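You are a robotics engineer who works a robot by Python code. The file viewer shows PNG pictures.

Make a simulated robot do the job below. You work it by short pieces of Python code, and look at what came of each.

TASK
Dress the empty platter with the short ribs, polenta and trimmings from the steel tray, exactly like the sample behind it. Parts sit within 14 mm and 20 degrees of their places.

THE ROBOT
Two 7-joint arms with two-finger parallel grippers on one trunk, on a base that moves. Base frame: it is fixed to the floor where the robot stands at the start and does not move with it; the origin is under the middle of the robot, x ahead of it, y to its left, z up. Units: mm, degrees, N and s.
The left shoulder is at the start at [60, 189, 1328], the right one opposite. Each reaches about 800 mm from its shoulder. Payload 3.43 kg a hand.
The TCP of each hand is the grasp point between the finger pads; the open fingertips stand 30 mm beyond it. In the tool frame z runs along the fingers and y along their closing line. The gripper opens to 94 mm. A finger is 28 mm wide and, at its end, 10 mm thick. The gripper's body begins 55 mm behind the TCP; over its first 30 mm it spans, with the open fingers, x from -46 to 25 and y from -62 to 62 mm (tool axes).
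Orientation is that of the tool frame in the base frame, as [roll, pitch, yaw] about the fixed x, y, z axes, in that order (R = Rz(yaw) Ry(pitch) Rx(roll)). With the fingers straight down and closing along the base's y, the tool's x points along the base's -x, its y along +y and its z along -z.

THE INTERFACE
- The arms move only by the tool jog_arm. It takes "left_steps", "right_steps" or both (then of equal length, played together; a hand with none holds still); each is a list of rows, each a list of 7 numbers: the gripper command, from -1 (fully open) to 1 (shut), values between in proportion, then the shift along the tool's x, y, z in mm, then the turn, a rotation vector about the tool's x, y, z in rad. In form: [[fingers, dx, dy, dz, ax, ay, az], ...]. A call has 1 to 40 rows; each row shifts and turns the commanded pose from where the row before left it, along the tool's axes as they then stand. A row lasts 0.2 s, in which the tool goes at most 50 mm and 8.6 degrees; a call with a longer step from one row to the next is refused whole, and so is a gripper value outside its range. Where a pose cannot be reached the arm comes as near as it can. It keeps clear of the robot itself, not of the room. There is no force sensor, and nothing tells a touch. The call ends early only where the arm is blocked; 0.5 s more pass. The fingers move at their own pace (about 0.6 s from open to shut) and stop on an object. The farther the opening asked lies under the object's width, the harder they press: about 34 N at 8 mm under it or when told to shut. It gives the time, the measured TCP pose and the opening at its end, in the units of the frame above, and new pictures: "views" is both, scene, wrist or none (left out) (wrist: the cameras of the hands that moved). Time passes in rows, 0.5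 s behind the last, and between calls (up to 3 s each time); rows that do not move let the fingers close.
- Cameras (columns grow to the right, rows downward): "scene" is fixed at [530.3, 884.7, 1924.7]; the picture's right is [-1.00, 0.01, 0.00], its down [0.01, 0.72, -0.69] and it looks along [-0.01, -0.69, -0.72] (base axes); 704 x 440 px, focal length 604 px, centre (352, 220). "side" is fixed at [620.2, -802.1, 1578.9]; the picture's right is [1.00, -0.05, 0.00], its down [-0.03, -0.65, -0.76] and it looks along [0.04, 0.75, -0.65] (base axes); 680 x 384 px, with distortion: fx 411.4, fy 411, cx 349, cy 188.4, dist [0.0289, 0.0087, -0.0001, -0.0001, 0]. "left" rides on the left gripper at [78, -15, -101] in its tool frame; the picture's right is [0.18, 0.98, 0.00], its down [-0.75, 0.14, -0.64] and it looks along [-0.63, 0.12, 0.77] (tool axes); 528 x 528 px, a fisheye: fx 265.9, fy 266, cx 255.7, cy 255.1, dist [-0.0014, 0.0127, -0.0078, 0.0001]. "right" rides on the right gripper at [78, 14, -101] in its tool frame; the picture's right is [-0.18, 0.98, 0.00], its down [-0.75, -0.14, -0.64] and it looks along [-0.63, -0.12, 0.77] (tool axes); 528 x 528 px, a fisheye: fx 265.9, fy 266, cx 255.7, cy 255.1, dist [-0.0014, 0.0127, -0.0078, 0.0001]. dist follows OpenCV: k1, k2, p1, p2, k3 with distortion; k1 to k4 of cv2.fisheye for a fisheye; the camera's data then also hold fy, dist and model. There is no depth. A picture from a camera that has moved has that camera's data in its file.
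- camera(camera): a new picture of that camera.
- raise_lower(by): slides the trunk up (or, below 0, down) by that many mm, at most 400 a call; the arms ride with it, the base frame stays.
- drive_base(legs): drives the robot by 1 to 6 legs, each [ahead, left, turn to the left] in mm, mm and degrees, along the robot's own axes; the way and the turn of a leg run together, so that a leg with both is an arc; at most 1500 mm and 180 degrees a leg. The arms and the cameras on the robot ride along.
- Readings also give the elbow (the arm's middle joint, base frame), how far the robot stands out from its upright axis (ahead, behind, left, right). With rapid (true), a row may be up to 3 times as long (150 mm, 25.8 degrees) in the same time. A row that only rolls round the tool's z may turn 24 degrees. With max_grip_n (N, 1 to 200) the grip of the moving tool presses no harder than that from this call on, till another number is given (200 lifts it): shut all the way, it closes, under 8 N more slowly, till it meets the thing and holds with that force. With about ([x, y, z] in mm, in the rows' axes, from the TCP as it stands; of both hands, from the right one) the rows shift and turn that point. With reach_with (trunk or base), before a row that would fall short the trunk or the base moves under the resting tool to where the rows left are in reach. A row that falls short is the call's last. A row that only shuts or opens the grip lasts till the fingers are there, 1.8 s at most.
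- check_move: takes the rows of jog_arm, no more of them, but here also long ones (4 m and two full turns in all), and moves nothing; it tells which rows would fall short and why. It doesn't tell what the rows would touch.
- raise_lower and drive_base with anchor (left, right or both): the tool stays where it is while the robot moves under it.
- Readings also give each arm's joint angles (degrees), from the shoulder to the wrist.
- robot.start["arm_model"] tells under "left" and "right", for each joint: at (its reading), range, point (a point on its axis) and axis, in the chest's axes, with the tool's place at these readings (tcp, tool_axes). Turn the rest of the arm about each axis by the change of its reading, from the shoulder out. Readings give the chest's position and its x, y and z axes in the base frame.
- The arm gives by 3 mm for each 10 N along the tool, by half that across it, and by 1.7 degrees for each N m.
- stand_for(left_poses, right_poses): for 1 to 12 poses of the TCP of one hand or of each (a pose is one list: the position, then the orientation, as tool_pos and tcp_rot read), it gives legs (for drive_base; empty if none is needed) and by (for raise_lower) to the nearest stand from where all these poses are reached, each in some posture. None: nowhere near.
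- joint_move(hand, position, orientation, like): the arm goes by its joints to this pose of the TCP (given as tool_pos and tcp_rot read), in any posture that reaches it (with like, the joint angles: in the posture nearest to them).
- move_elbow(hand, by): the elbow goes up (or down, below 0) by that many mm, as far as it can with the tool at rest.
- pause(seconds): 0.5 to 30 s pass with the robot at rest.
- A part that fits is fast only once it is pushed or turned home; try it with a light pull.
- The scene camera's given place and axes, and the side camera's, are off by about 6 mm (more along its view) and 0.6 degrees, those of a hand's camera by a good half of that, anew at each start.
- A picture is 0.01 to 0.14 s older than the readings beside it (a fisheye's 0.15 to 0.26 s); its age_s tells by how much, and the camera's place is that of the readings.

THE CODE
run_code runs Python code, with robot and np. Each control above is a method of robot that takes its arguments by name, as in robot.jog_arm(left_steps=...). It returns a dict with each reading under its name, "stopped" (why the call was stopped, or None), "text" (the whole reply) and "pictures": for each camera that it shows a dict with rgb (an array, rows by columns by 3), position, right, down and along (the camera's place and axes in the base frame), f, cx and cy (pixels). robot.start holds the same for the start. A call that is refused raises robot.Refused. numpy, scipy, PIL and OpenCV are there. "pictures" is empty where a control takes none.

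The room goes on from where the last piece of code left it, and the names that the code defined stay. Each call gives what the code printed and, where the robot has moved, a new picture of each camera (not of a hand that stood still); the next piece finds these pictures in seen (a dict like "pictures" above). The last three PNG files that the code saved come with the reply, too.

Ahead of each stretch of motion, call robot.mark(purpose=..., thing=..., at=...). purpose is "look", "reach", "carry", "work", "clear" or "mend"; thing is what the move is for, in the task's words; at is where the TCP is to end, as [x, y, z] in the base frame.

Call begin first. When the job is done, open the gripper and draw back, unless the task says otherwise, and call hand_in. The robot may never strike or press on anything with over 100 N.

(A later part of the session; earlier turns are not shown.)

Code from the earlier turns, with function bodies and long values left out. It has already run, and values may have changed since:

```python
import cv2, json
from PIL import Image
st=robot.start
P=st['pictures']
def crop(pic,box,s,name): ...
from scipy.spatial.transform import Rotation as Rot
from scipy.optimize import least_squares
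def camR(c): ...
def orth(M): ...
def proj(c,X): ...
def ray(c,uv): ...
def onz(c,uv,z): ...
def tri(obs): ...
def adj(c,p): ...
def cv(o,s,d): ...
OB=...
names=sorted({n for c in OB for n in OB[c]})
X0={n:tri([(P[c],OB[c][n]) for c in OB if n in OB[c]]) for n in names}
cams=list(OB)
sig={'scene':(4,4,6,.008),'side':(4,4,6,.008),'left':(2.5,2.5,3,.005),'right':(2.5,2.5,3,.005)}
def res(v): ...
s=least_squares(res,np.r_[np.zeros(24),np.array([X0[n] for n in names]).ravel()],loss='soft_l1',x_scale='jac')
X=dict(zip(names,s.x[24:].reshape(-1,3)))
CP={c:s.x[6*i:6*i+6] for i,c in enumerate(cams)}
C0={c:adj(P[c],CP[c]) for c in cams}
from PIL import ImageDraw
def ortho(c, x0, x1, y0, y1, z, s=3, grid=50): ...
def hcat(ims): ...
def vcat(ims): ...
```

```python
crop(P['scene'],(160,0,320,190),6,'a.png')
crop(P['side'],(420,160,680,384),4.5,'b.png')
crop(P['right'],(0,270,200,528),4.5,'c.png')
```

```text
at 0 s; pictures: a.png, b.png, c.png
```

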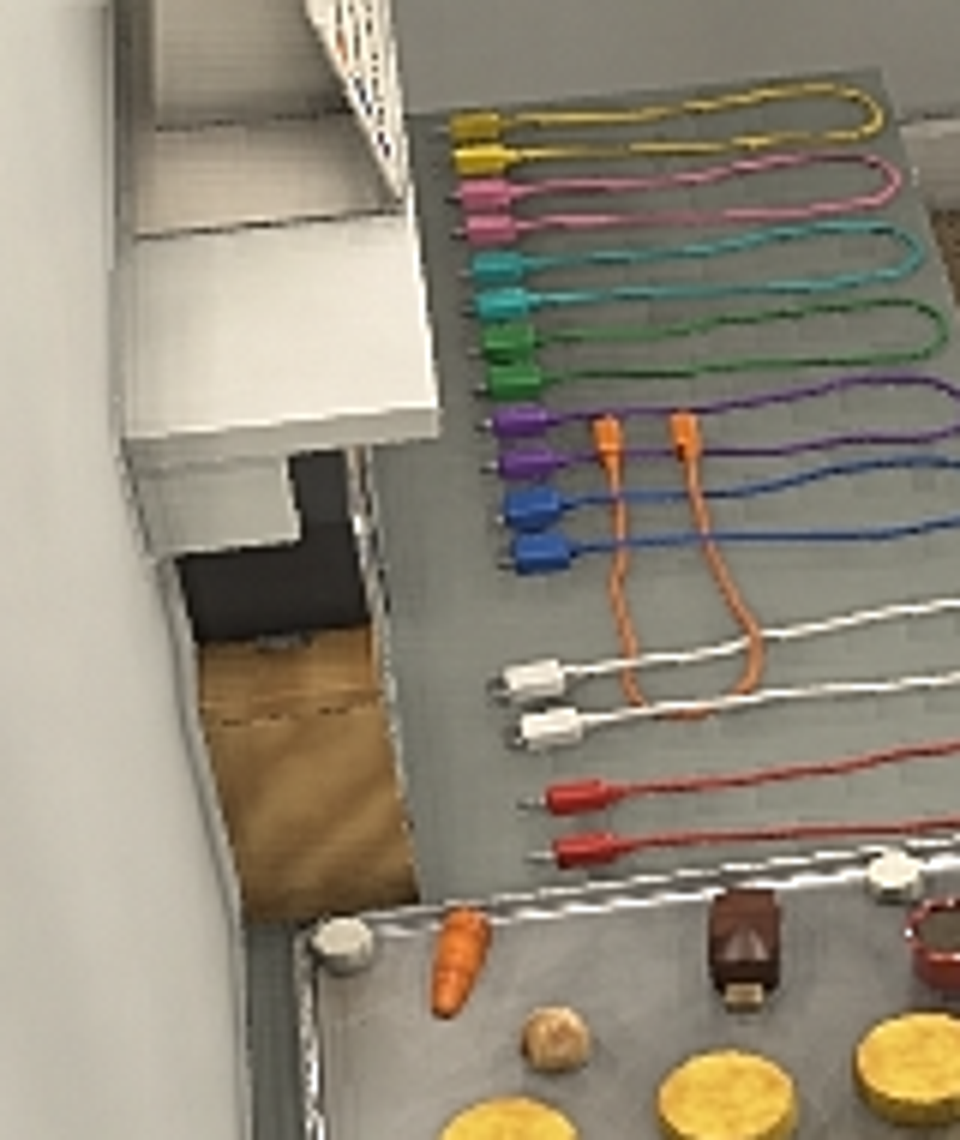

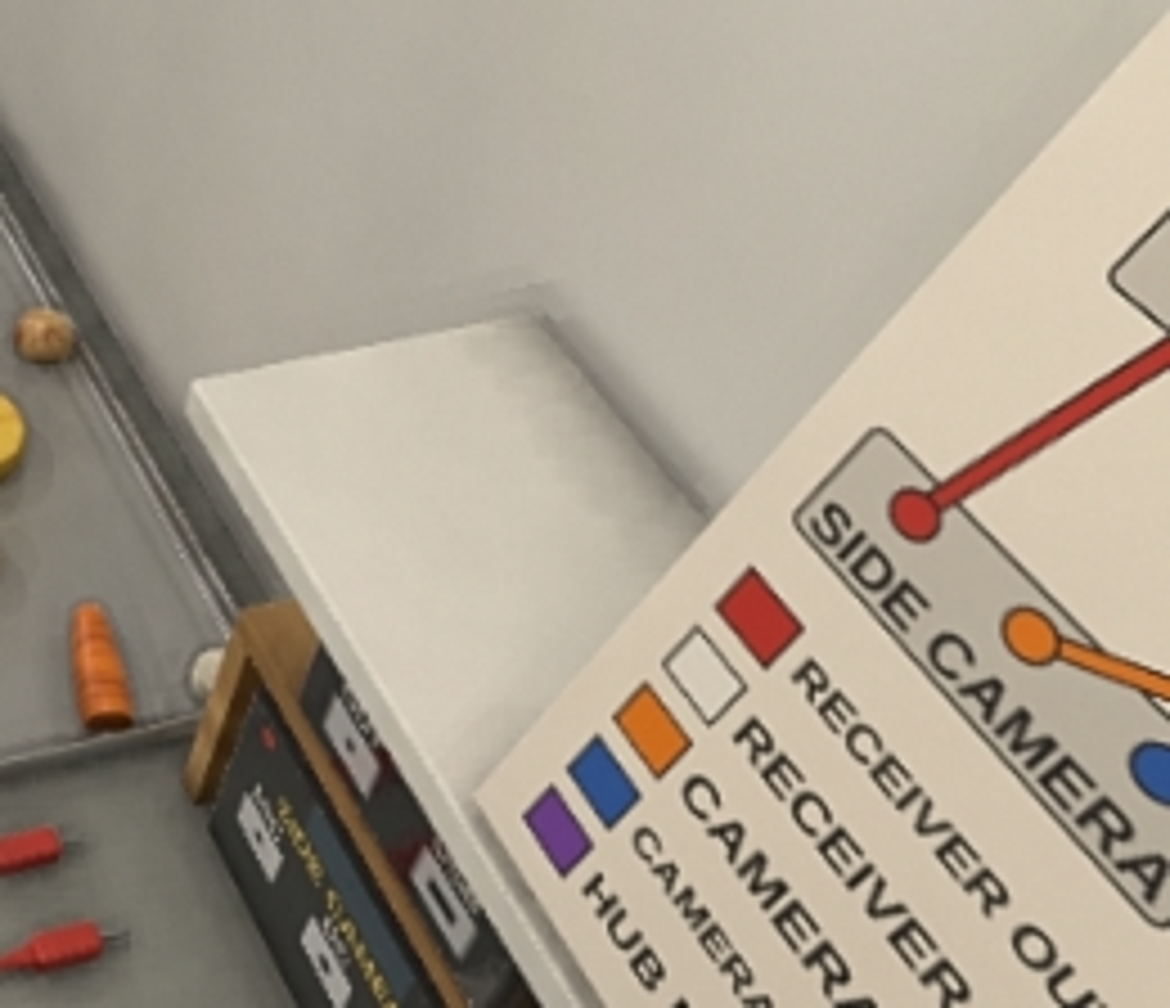

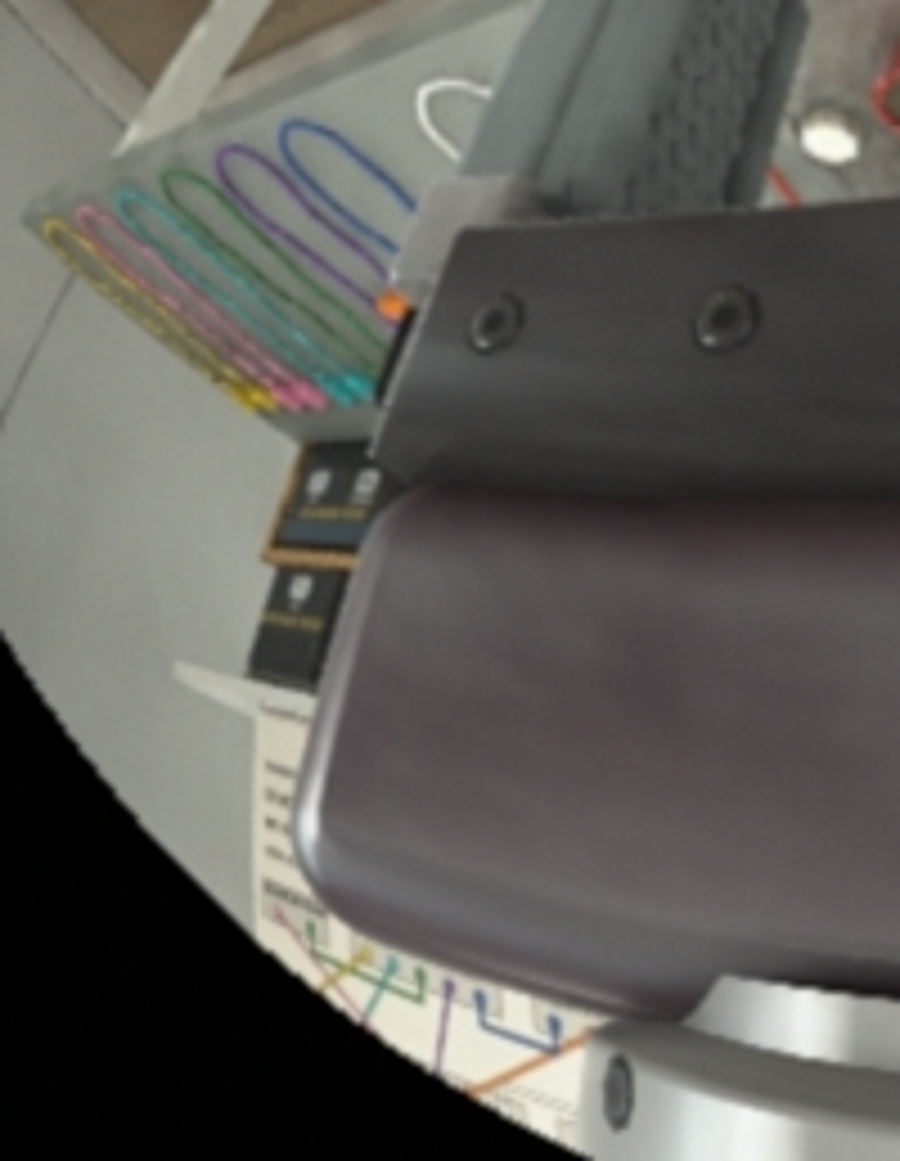

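```python
TH=11.4
def toT(p):
    p=np.array(p,float); c,s_=np.cos(np.radians(TH)),np.sin(np.radians(TH))
    o=p.copy(); o[...,0]=c*p[...,0]+s_*p[...,1]; o[...,1]=-s_*p[...,0]+c*p[...,1]; return o
def toB(p):
    p=np.array(p,float); c,s_=np.cos(np.radians(TH)),np.sin(np.radians(TH))
    o=p.copy(); o[...,0]=c*p[...,0]-s_*p[...,1]; o[...,1]=s_*p[...,0]+c*p[...,1]; return o
def t2(n,a,b):
    p=tri([(C0['scene'],a),(C0['side'],b)]); print(n,p,'T',toT(p),proj(C0['scene'],p)[0]-a,proj(C0['side'],p)[0]-b); return p
t2('shelf front',(160+436/6,405/6),(420+194/4.5,160+383/4.5))
t2('shelf wall',(160+125/6,437/6),(420+540/4.5,160+315/4.5))
t2('rack top',(160+385/6,700/6),(420+240/4.5,160+612/4.5))
t2('rack bot',(160+418/6,900/6),(420+184/4.5,160+780/4.5))
t2('tray BL',(200+105/6,130+808/6),(265+718/5,175+63/5))
t2('tray FL',(200+1010/6,130+677/6),(265+55/5,175+172/5))
t2('tray FR',(200+835/6,130+55/6),(265+185/5,175+905/5))
print('tray BR',toT(onz(C0['scene'],(200+62/6,130+145/6),872)))
print('W3',onz(C0['scene'],(200+102/6,130+157/6),878.3),toT(onz(C0['scene'],(200+102/6,130+157/6),878.3)))
for uv in [(200+8/6,130+150/6),(200+36/6,130+890/6),(200+72/5,260+880/5)]:
    print('wall',toT(onz(C0['scene'],uv,858)))
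for uv in [(200+865/6,130+10/6),(200+1135/5,260+680/5)]:
    print('edge',toT(onz(C0['scene'],uv,858)))
t2('rail',(200+150/5,260+600/5),(351,29))
for n in names: print(n,toT(X[n]))
crop(P['side'],(150,0,420,220),4,'a.png')
crop(P['scene'],(370,0,704,300),3.5,'b.png')
```

```text
shelf front [ 810.4 -404.8 1119.1] T [ 714.4 -557.  1119.1] [0.2 0.1] [ 0.3 -0.1]
shelf wall [ 933.  -381.1 1119.6] T [ 839.2 -558.  1119.6] [-0.3 -0.2] [-0.5  0.2]
rack top [ 853.1 -398.1  978. ] T [ 757.6 -558.8  978. ] [-0.7 -0.2] [-1.   0.2]
rack bot [ 853.2 -400.8  863.3] T [ 757.2 -561.6  863.3] [0.1 0. ] [ 0.2 -0. ]
tray BL [821.8  13.  872.1] T [ 808.2 -149.7  872.1] [0.7 0.1] [ 0.6 -0.1]
tray FL [480.1 -53.5 872.3] T [ 460.1 -147.4  872.3] [ 0.8 -0.1] [ 0.8 -0. ]
tray FR [ 555.3 -435.8  873.5] T [ 458.2 -537.   873.5] [-0.4  0. ] [-0.7  0.1]
tray BR [ 809.1 -543.5  872. ]
W3 [ 879.3 -357.1  878.3] [ 791.4 -523.8  878.3]
wall [ 834.8 -562.1  858. ]
wall [ 838.5 -127.7  858. ]
wall [837.4 244.2 858. ]
edge [ 433.2 -586.6  858. ]
edge [434.9 245.4 858. ]
rail [ 695.4  445.3 1133.6] T [ 769.7  299.1 1133.6] [3.2 0.3] [ 1.5 -0.3]
EBL [617.4 227.7 872.8]
EBR [616.8 -89.  873.2]
EFL [447.2 226.6 873.1]
EFR [446.8 -89.9 872.9]
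O1 [ 704.3 -440.8  874.2]
O2 [ 794.2 -320.6  873.9]
O3 [ 775.9 -189.3  874. ]
P1 [ 550.8 -390.6  881.1]
P2 [ 636.6 -382.8  881.3]
P3 [ 730.1 -372.2  881.1]
SBR [820.9 -88.6 873. ]
SFL [651.6 226.6 872.9]
SFR [651.5 -89.2 872.9]
SoF [691.8  69.2 878.8]
SoL [771.4 122.3 879.4]
SoR [771.1  14.  879.2]
Sr [692.3 190.2 892.9]
St [692.  -53.4 892.4]
SwL [776.1 177.4 921. ]
SwM [776.1  67.8 921.1]
SwR [776.6 -41.5 921.2]
W1 [ 486.4 -291.8  878.2]
W2 [ 542.7 -521.8  878.5]
r [ 525.8 -462.3  888.8]
t [ 712.7 -206.4  888.4]
at 0 s; pictures: a.png, b.png
```

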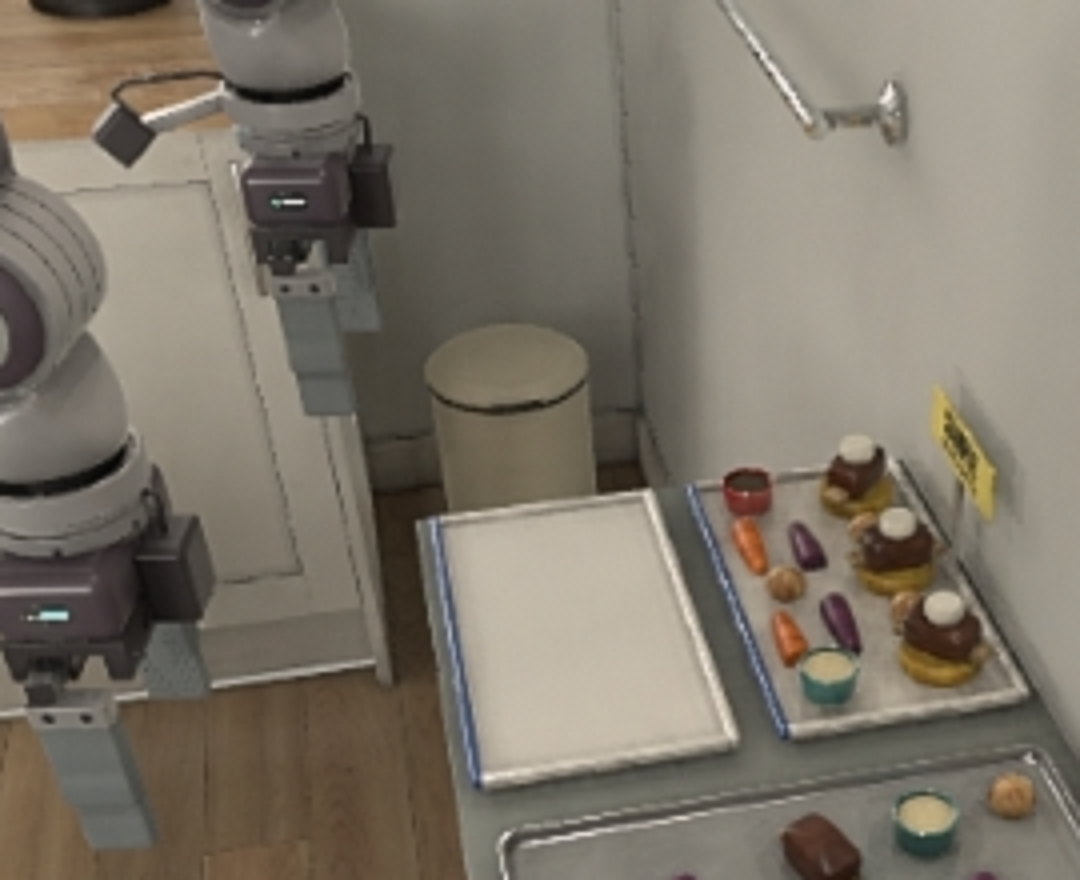

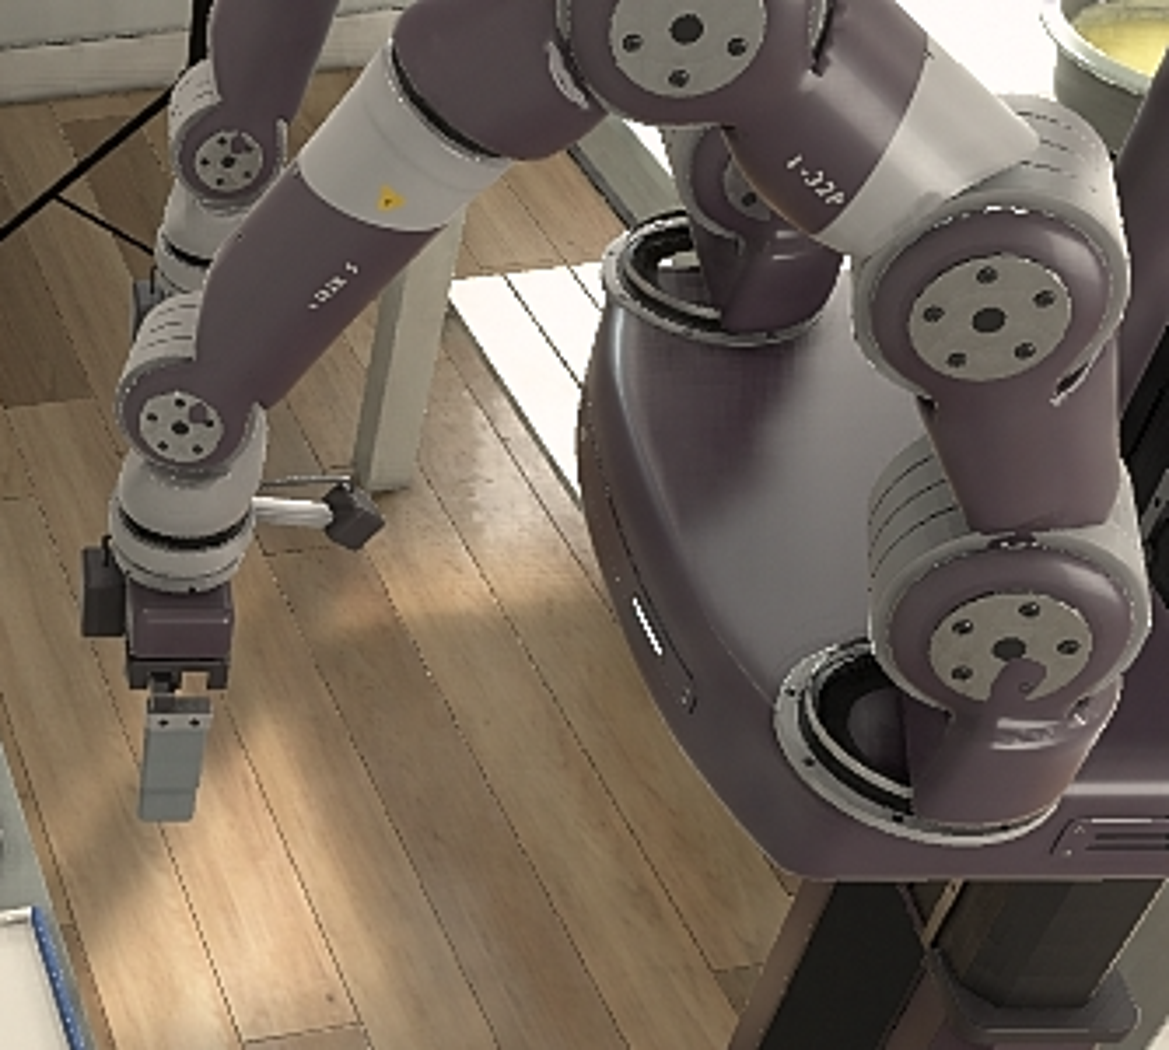

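```python
crop(P['left'],(170,0,420,160),5,'a.png')
crop(P['right'],(220,0,528,200),4,'b.png')
crop(P['scene'],(350,230,704,440),3.5,'c.png')
print(toT(onz(C0['left'],(303,103),0)),toT(onz(C0['right'],(372,94),0)),toT(onz(C0['right'],(385,153),0)),toT(onz(C0['right'],(103,205),0)))
```

```text
[491.3 219.8   0. ] [490.1 218.1   0. ] [797.8 222.4   0. ] [  493.  -1287.8     0. ]
at 0 s; pictures: a.png, b.png, c.png
```

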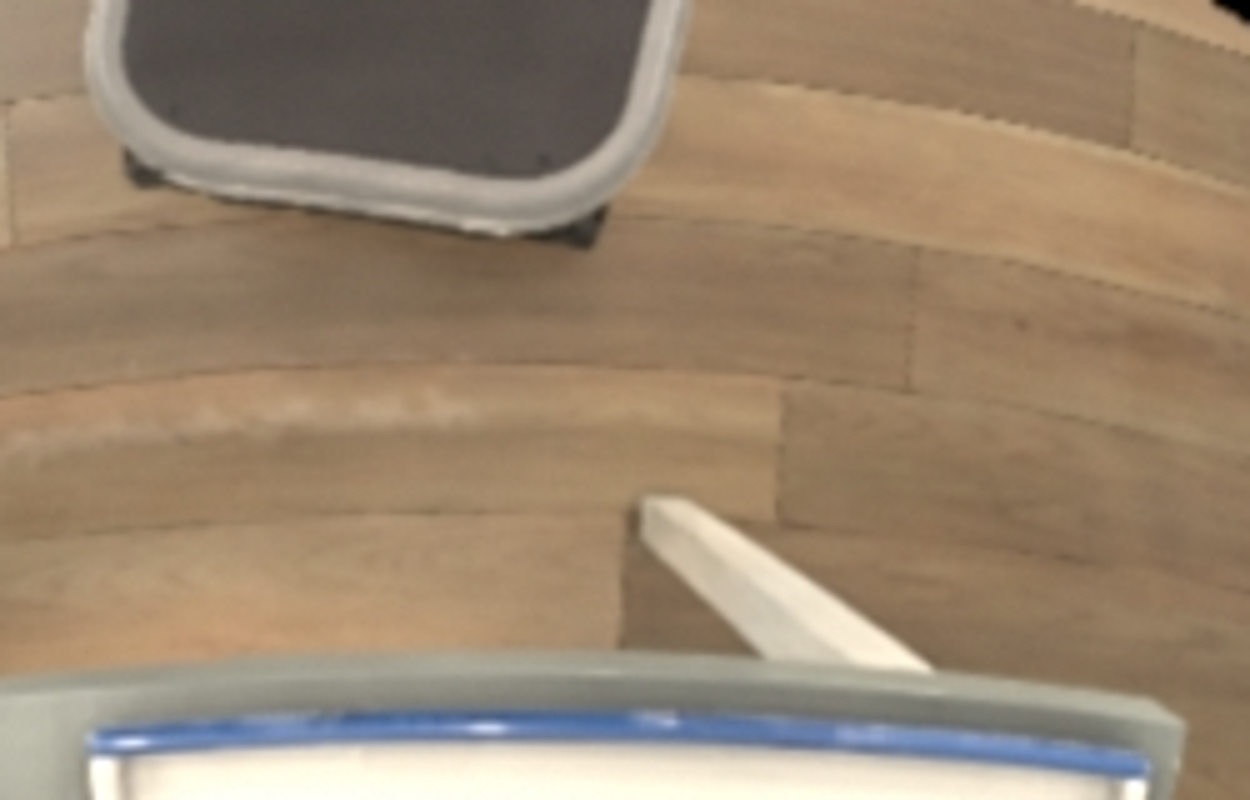

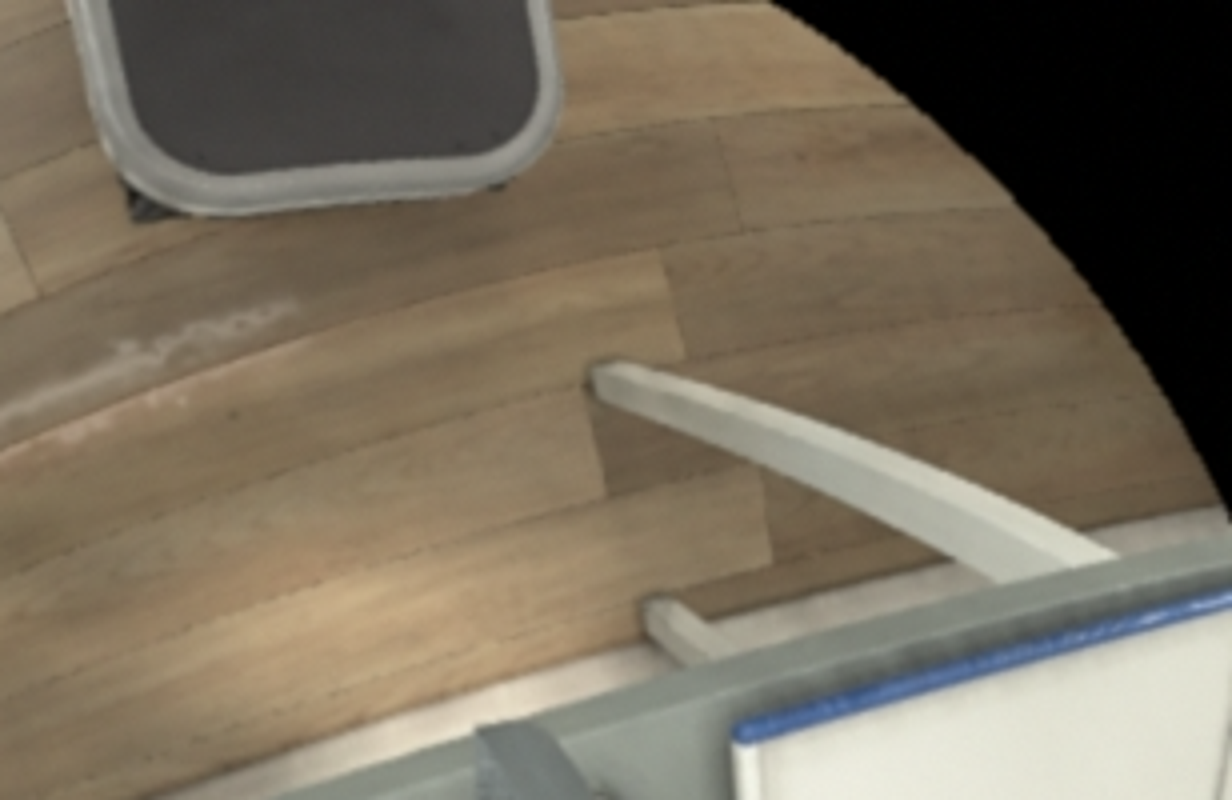

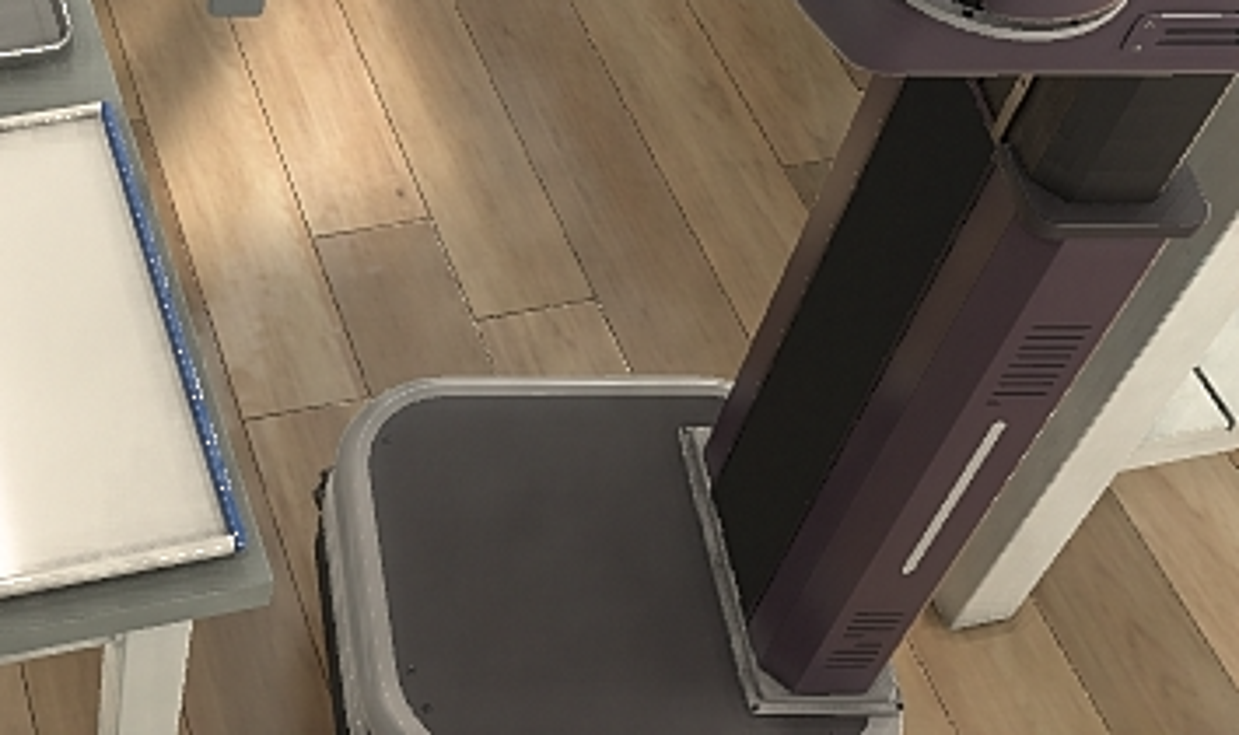

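```python
a=tri([(C0['left'],(170+590/5,243/5)),(C0['right'],(220+503/4,188/4))]); print('bumper L',a)
a=tri([(C0['left'],(170+133/5,182/5)),(C0['right'],(220+133/4,219/4)),(C0['scene'],(350+320/3.5,230+485/3.5))]); print('bumper R',a)
for z in (250,300,350):
    print(z,onz(C0['left'],[(170+85/5,60/5),(170+350/5,217/5),(170+688/5,20/5)],z).tolist(), onz(C0['scene'],[(350+550/3.5,230+377/3.5),(350+330/3.5,230+560/3.5)],z).tolist())
print('leg',toT(onz(C0['left'],[(170+643/5,497/5),(170+685/5,497/5)],0)))
AM=st['arm_model']
def fk(hand,q,frames=False):
    m=AM[hand]; R=np.eye(3); t=np.zeros(3); pts=[]
    for i in range(7):
        ax=np.array(m['axis'][i]); ax=ax/np.linalg.norm(ax); p=np.array(m['point'][i])
        pts.append(R@p+t)
        Ri=Rot.from_rotvec(ax*np.radians(q[i]-m['at'][i])).as_matrix()
        t=R@(p-Ri@p)+t; R=R@Ri
    T=R@np.array(m['tcp'])+t; Rt=R@orth(np.array(m['tool_axes']).T)
    return (T,Rt,np.array(pts)) if frames else (T,Rt)
def ik(hand,p,R,q0,w=0.02):
    rg=np.array(AM[hand]['range'],float)
    def f(q):
        T,Rt=fk(hand,q); return np.r_[T-p,300*Rot.from_matrix(Rt@R.T).as_rotvec(),w*(q-q0)]
    s=least_squares(f,np.clip(q0,rg[:,0]+3.1,rg[:,1]-3.1),bounds=(rg[:,0]+3,rg[:,1]-3))
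    return s.x,np.linalg.norm(s.fun[:6])
R0=np.diag([-1.,1,-1])
def Rz(a): return Rot.from_euler('z',a,degrees=True).as_matrix()
def Ry(a): return Rot.from_euler('y',a,degrees=True).as_matrix()
def Rx(a): return Rot.from_euler('x',a,degrees=True).as_matrix()
q0=np.array(AM['right']['at'])
# max reach, fingers down, for several shoulder heights
for zs in (1328,1228,1150,1100,1050):
    out=[]
    for tilt in (0,15,30):
        best=0
        for d in range(400,800,10):
            q,e=ik('right',np.array([58+d,-188,895-zs]),Ry(-tilt)@R0,q0)
            if e<1: best=d
        out.append(best)
    near=min([d for d in range(60,400,20) if ik('right',np.array([58+d,-188,980-zs]),R0,q0)[1]<1]+[999])
    print(zs,out,near)
```

```text
bumper L [214.7 185.5  65.2]
bumper R [ 211.8 -188.3   67.7]
250 [[141.10696630540986, -194.570845928631, 250.0], [242.7384405371415, 5.497617338912221, 250.0], [43.920975470598194, 198.46872649642552, 250.0]] [[13.317663095530406, -195.29297184522, 249.99999999999977], [237.6661906314106, -10.545844608617813, 250.0]]
300 [[150.52334696246356, -181.1216849311416, 300.0], [247.04774967289683, 8.893161001934331, 300.0], [58.221038174120395, 192.1673011499791, 300.0]] [[28.7002531951303, -163.09118603165678, 300.0], [246.3568233966588, 16.14523022907929, 300.0]]
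350 [[159.93972761951727, -167.67252393365226, 350.0], [251.35705880865214, 12.288704664956434, 350.0], [72.5211008776426, 185.8658758035327, 350.0]] [[44.08284329473025, -130.88940021809356, 350.0], [255.04745616190695, 42.83630506677616, 350.0]]
leg [[475.1 199.1   0. ]
 [473.2 237.4   0. ]]
1328 [540, 590, 630] 60
1228 [550, 630, 670] 80
1150 [540, 630, 690] 160
1100 [520, 630, 690] 180
1050 [490, 610, 690] 200
at 0 s; pictures: none, as the robot has not moved
```

```python
LOG=[('start',st)]
robot.mark(purpose='reach',thing='polenta on the steel tray',at=[616,-118,1105])
r=robot.drive_base(legs=[[225,-3,11.4]])
print(r['text']); LOG.append(('drive',r))
V={}
V['L1']=robot.camera(camera='left'); V['R1']=robot.camera(camera='right')
print(V['L1']['text'])
```

```text
t: 2.4
left_tool_pos: [599.5, 186.1, 1147.3]
left_tcp_rot: [180.0, 0.0, -168.7]
left_finger_gap: 93.9
left_joint angles: [-16.2, 21.3, 21.0, 107.4, 0.0, 30.2, 16.3]
left_elbow: [429.8, 202.6, 1568.5]
right_tool_pos: [610.7, -118.5, 1104.3]
right_tcp_rot: [-180.0, -0.1, -168.6]
right_finger_gap: 94.1
right_joint angles: [4.4, 21.7, 22.9, 121.2, 0.1, 14.2, -4.4]
right_elbow: [507.4, -133.4, 1563.5]
trunk travel left (down, up): [-900.0, 90.0]
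robot x, y, heading: [220.2, 17.1, 11.5]
stands out: [455.0, 248.0, 270.0, 274.0]
chest position: [223.1, 18.7, 1327.9]
chest axes: [[0.9805, 0.1964, -0.0021], [-0.1964, 0.9805, 0.0003], [0.0021, 0.0001, 1.0]]
taken
at 2 s; pictures: scene, right, left, side
```

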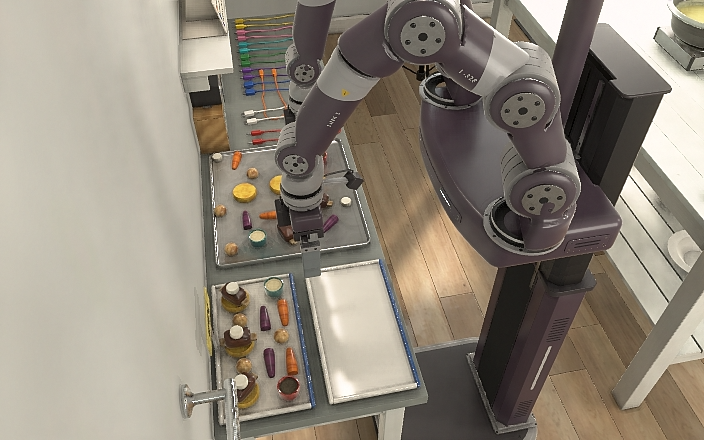

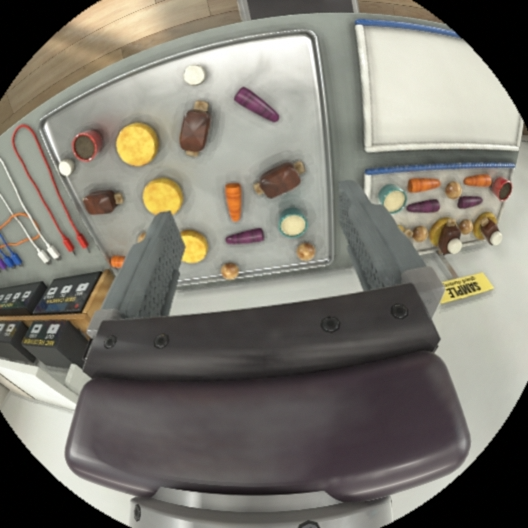

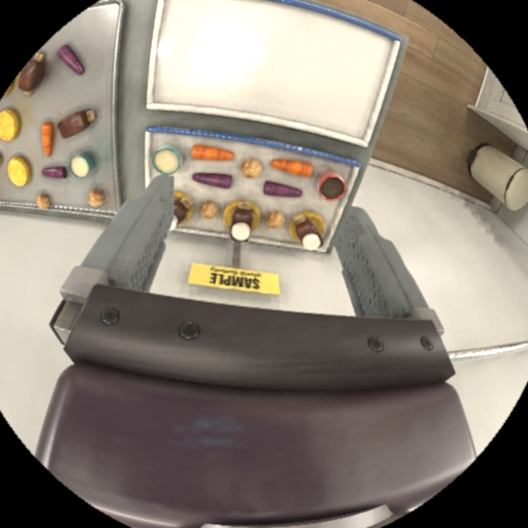

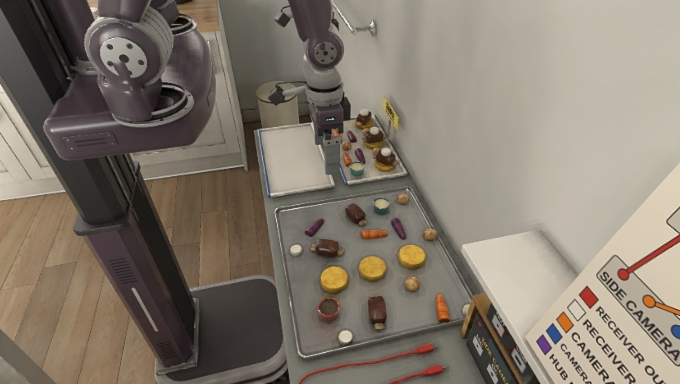

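```python
S1=dict(seen); r1=r
robot.mark(purpose='reach',thing='polenta on the steel tray',at=[611,-118,1004])
r=robot.raise_lower(by=-100); print(r['text']); LOG.append(('low',r))
V['L2']=robot.camera(camera='left'); V['R2']=robot.camera(camera='right')
print(V['L2']['pictures']['left'].keys())
crop(V['L2']['pictures']['left'],(80,60,420,300),4,'a.png')
crop(V['R2']['pictures']['right'],(0,0,380,300),3.6,'b.png')
```

```text
t: 4.2
left_tool_pos: [599.2, 185.6, 1048.9]
left_tcp_rot: [180.0, 0.0, -168.7]
left_finger_gap: 93.9
left_joint angles: [-16.3, 21.5, 21.3, 107.2, 0.0, 30.0, 16.3]
left_elbow: [434.5, 198.2, 1470.0]
right_tool_pos: [610.9, -119.2, 1005.1]
right_tcp_rot: [-180.0, -0.1, -168.6]
right_finger_gap: 94.1
right_joint angles: [4.4, 22.1, 23.2, 120.9, 0.1, 13.9, -4.5]
right_elbow: [511.5, -130.1, 1464.4]
trunk travel left (down, up): [-800.0, 190.0]
robot x, y, heading: [220.1, 17.1, 11.5]
stands out: [455.0, 248.0, 270.0, 274.0]
chest position: [221.3, 18.7, 1230.4]
chest axes: [[0.9805, 0.1963, -0.0014], [-0.1963, 0.9805, 0.0004], [0.0014, -0.0001, 1.0]]
dict_keys(['position', 'right', 'down', 'along', 'f', 'cx', 'cy', 'fy', 'dist', 'model', 'age_s', 'rgb'])
at 4 s; pictures: scene, right, left, side, a.png, b.png
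```

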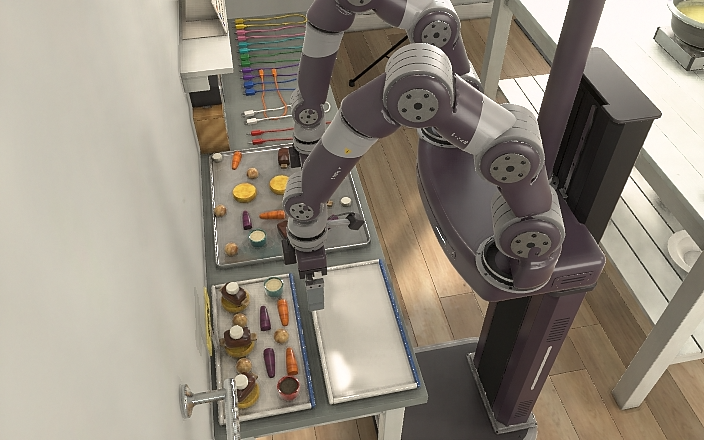

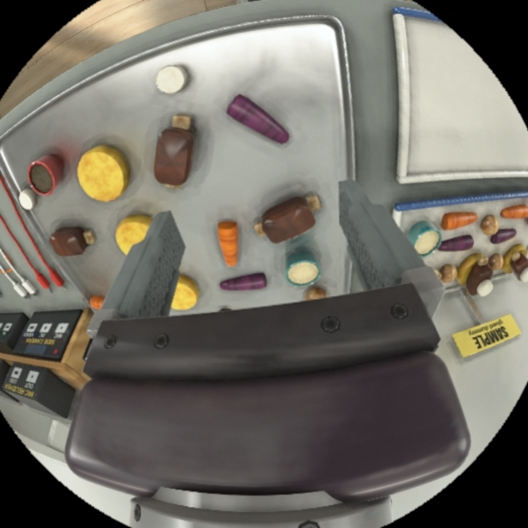

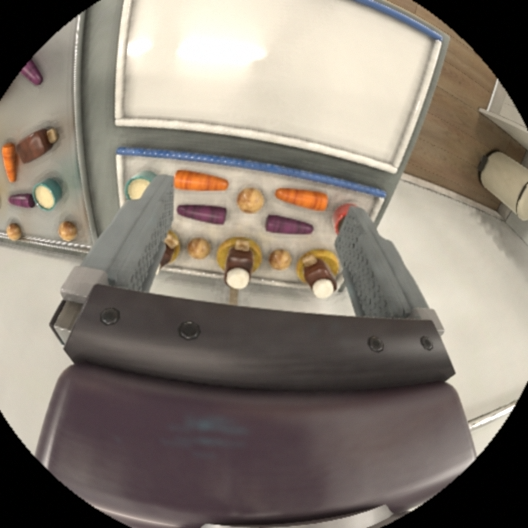

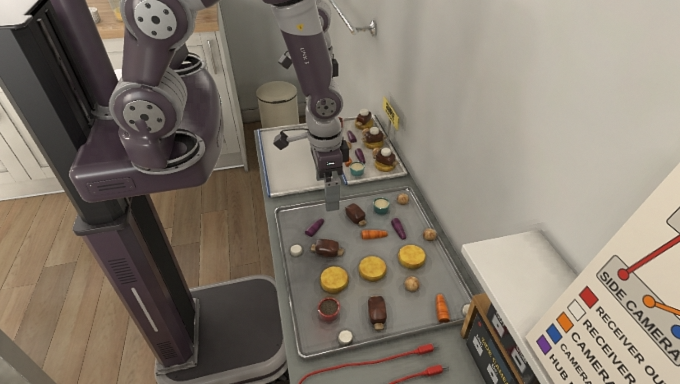

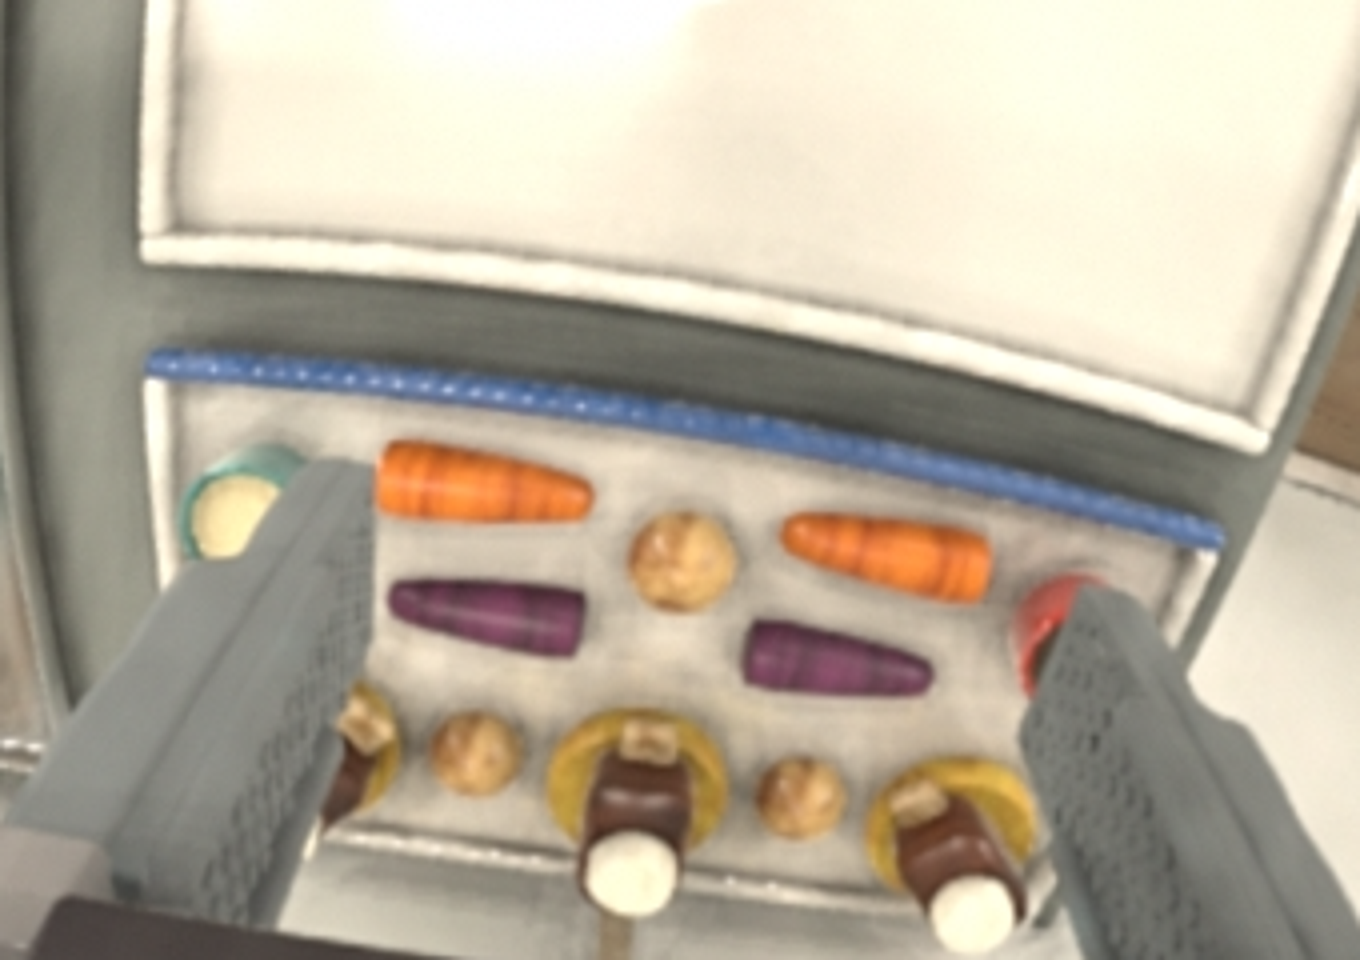

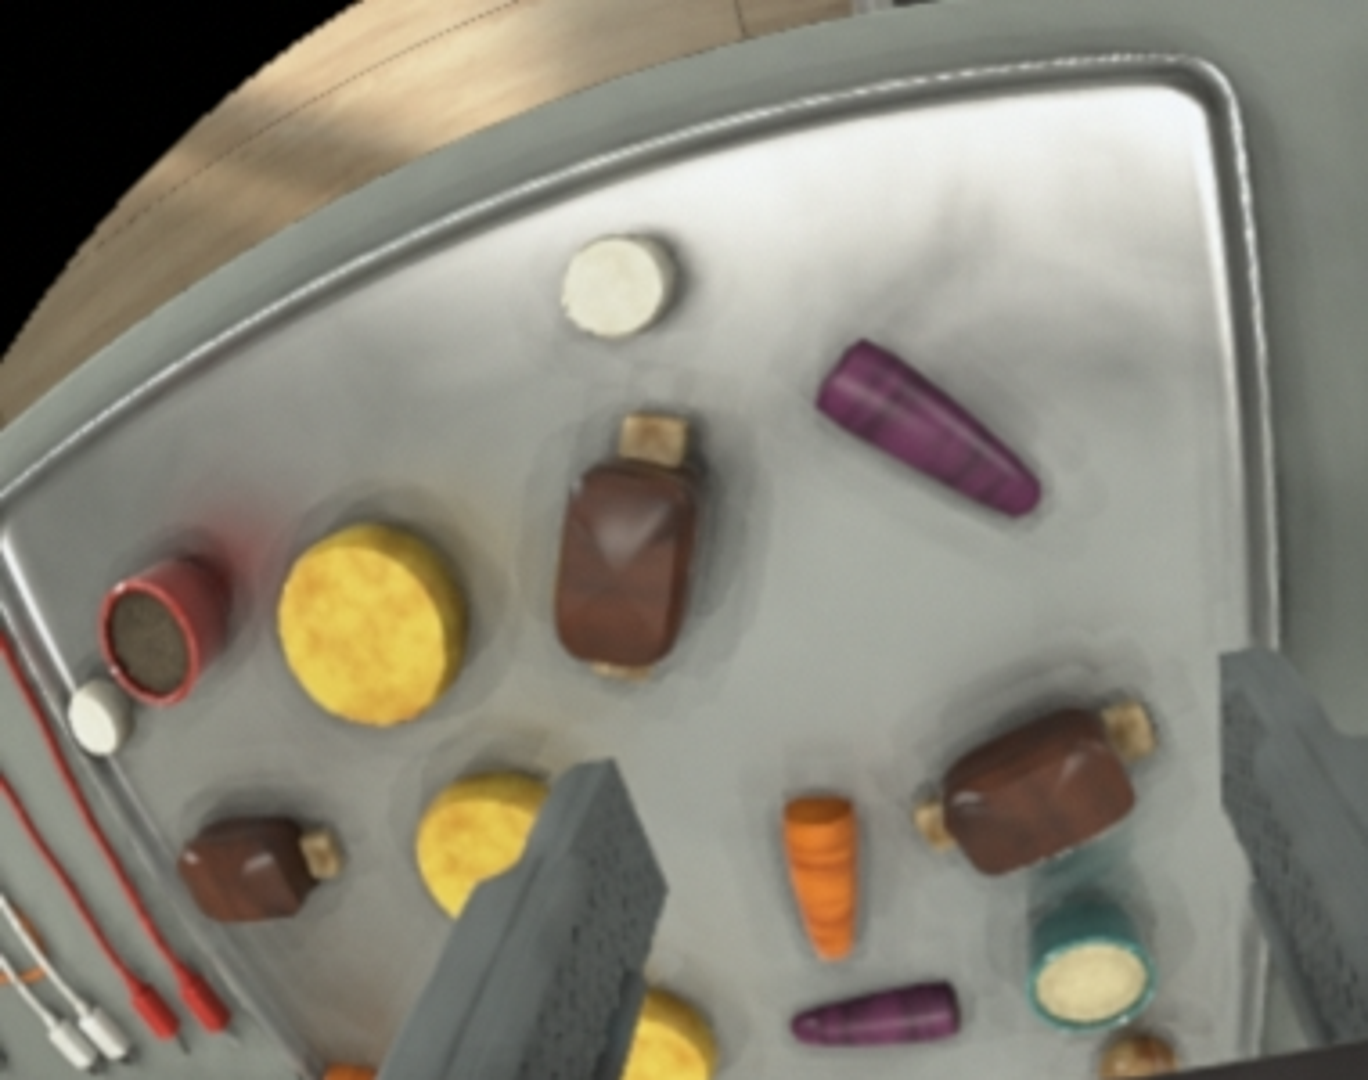

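```python
S2=dict(seen); r2=r
def pose(r,h): return np.array(r[h+'_tool_pos'],float),Rot.from_euler('xyz',r[h+'_tcp_rot'],degrees=True).as_matrix()
def pic(k): 
    p=V[k]['pictures']; return list(p.values())[0]
def show(c,box,s,pts,col=(0,255,0)):
    im=Image.fromarray(c['rgb']).crop(box); im=im.resize((int(im.width*s),int(im.height*s)),Image.BICUBIC); d=ImageDraw.Draw(im)
    for n,p in pts.items():
        for u,v in (proj(c,p)-box[:2])*s:
            d.ellipse([u-2,v-2,u+2,v+2],fill=col)
        if not n.startswith('_'): d.text((u+4,v),n,fill=(0,0,255))
    return im
def tips(p,R,w=94): return np.array([p+R@np.array([x,sy*y,30]) for x in(-14,14) for y in (w/2,w/2+10) for sy in(-1,1)])
pR,RR=pose(r2,'right'); pL,RL=pose(r2,'left')
show(adj(pic('R2'),CP['right']),(130,150,400,290),5,{**X,'_t':tips(pR,RR)}).save('a.png')
show(adj(pic('L2'),CP['left']),(130,150,400,290),5,{**X,'_t':tips(pL,RL)}).save('b.png')
def fixed(n,p): 
    c=dict(C0[n]); c['rgb']=p[n]['rgb']; return c
pL1,RL1=pose(r1,'left'); pR1,RR1=pose(r1,'right')
hcat([show(fixed('side',S2),(310,170,360,220),10,{'_t':tips(pR,RR)}),show(fixed('scene',S2),(290,270,340,320),10,{'_t':tips(pL,RL)}),show(fixed('side',S1),(310,135,360,185),10,{'_t':tips(pR1,RR1)})]).save('c.png')
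```

```text
at 4 s; pictures: a.png, b.png, c.png
```

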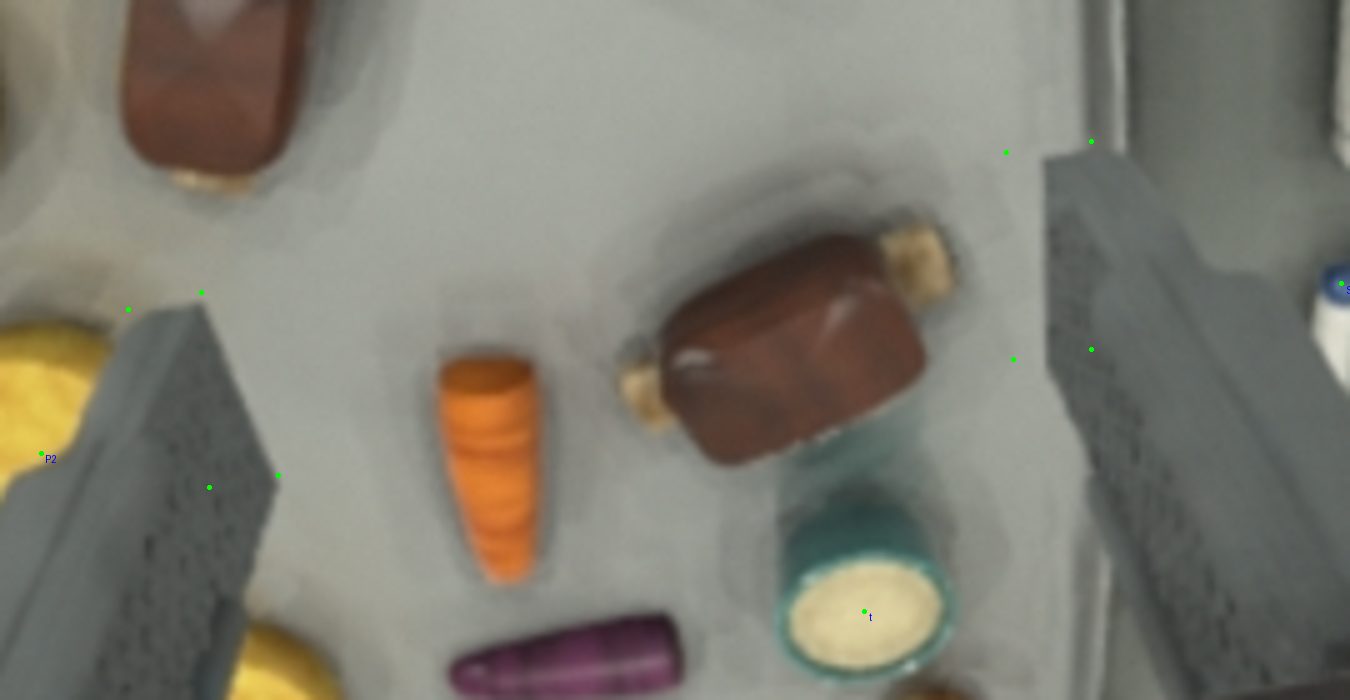

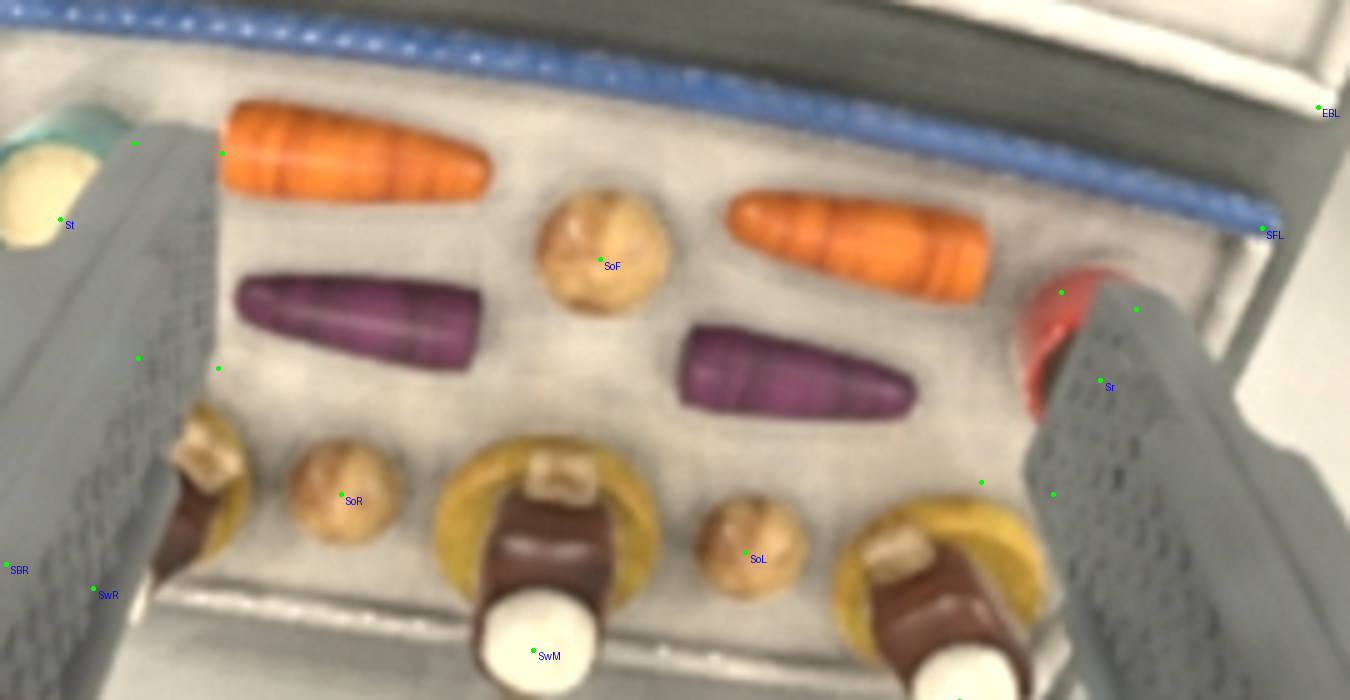

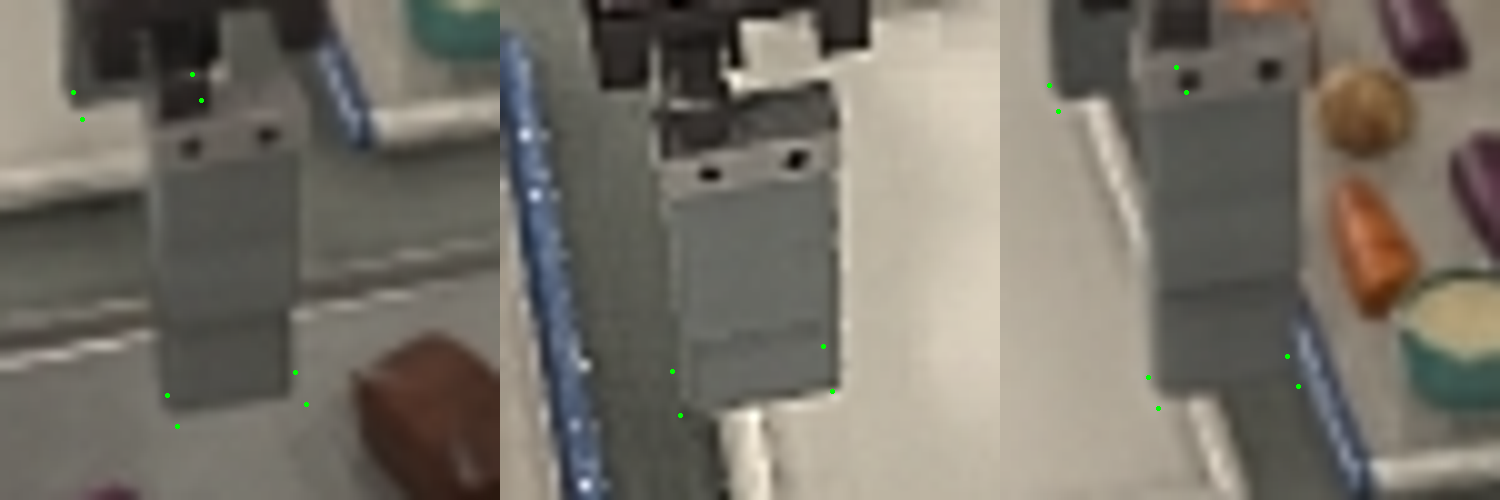

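```python
show(adj(pic('R1'),CP['right']),(40,15,340,295),4,X).save('a.png')
show(adj(pic('L1'),CP['left']),(130,0,420,270),4,X).save('b.png')
hcat([show(adj(pic('R1'),CP['right']),(345,10,528,270),4,X),show(adj(pic('L1'),CP['left']),(0,30,130,230),5,X)]).save('c.png')
```

```text
at 4 s; pictures: a.png, b.png, c.png
```

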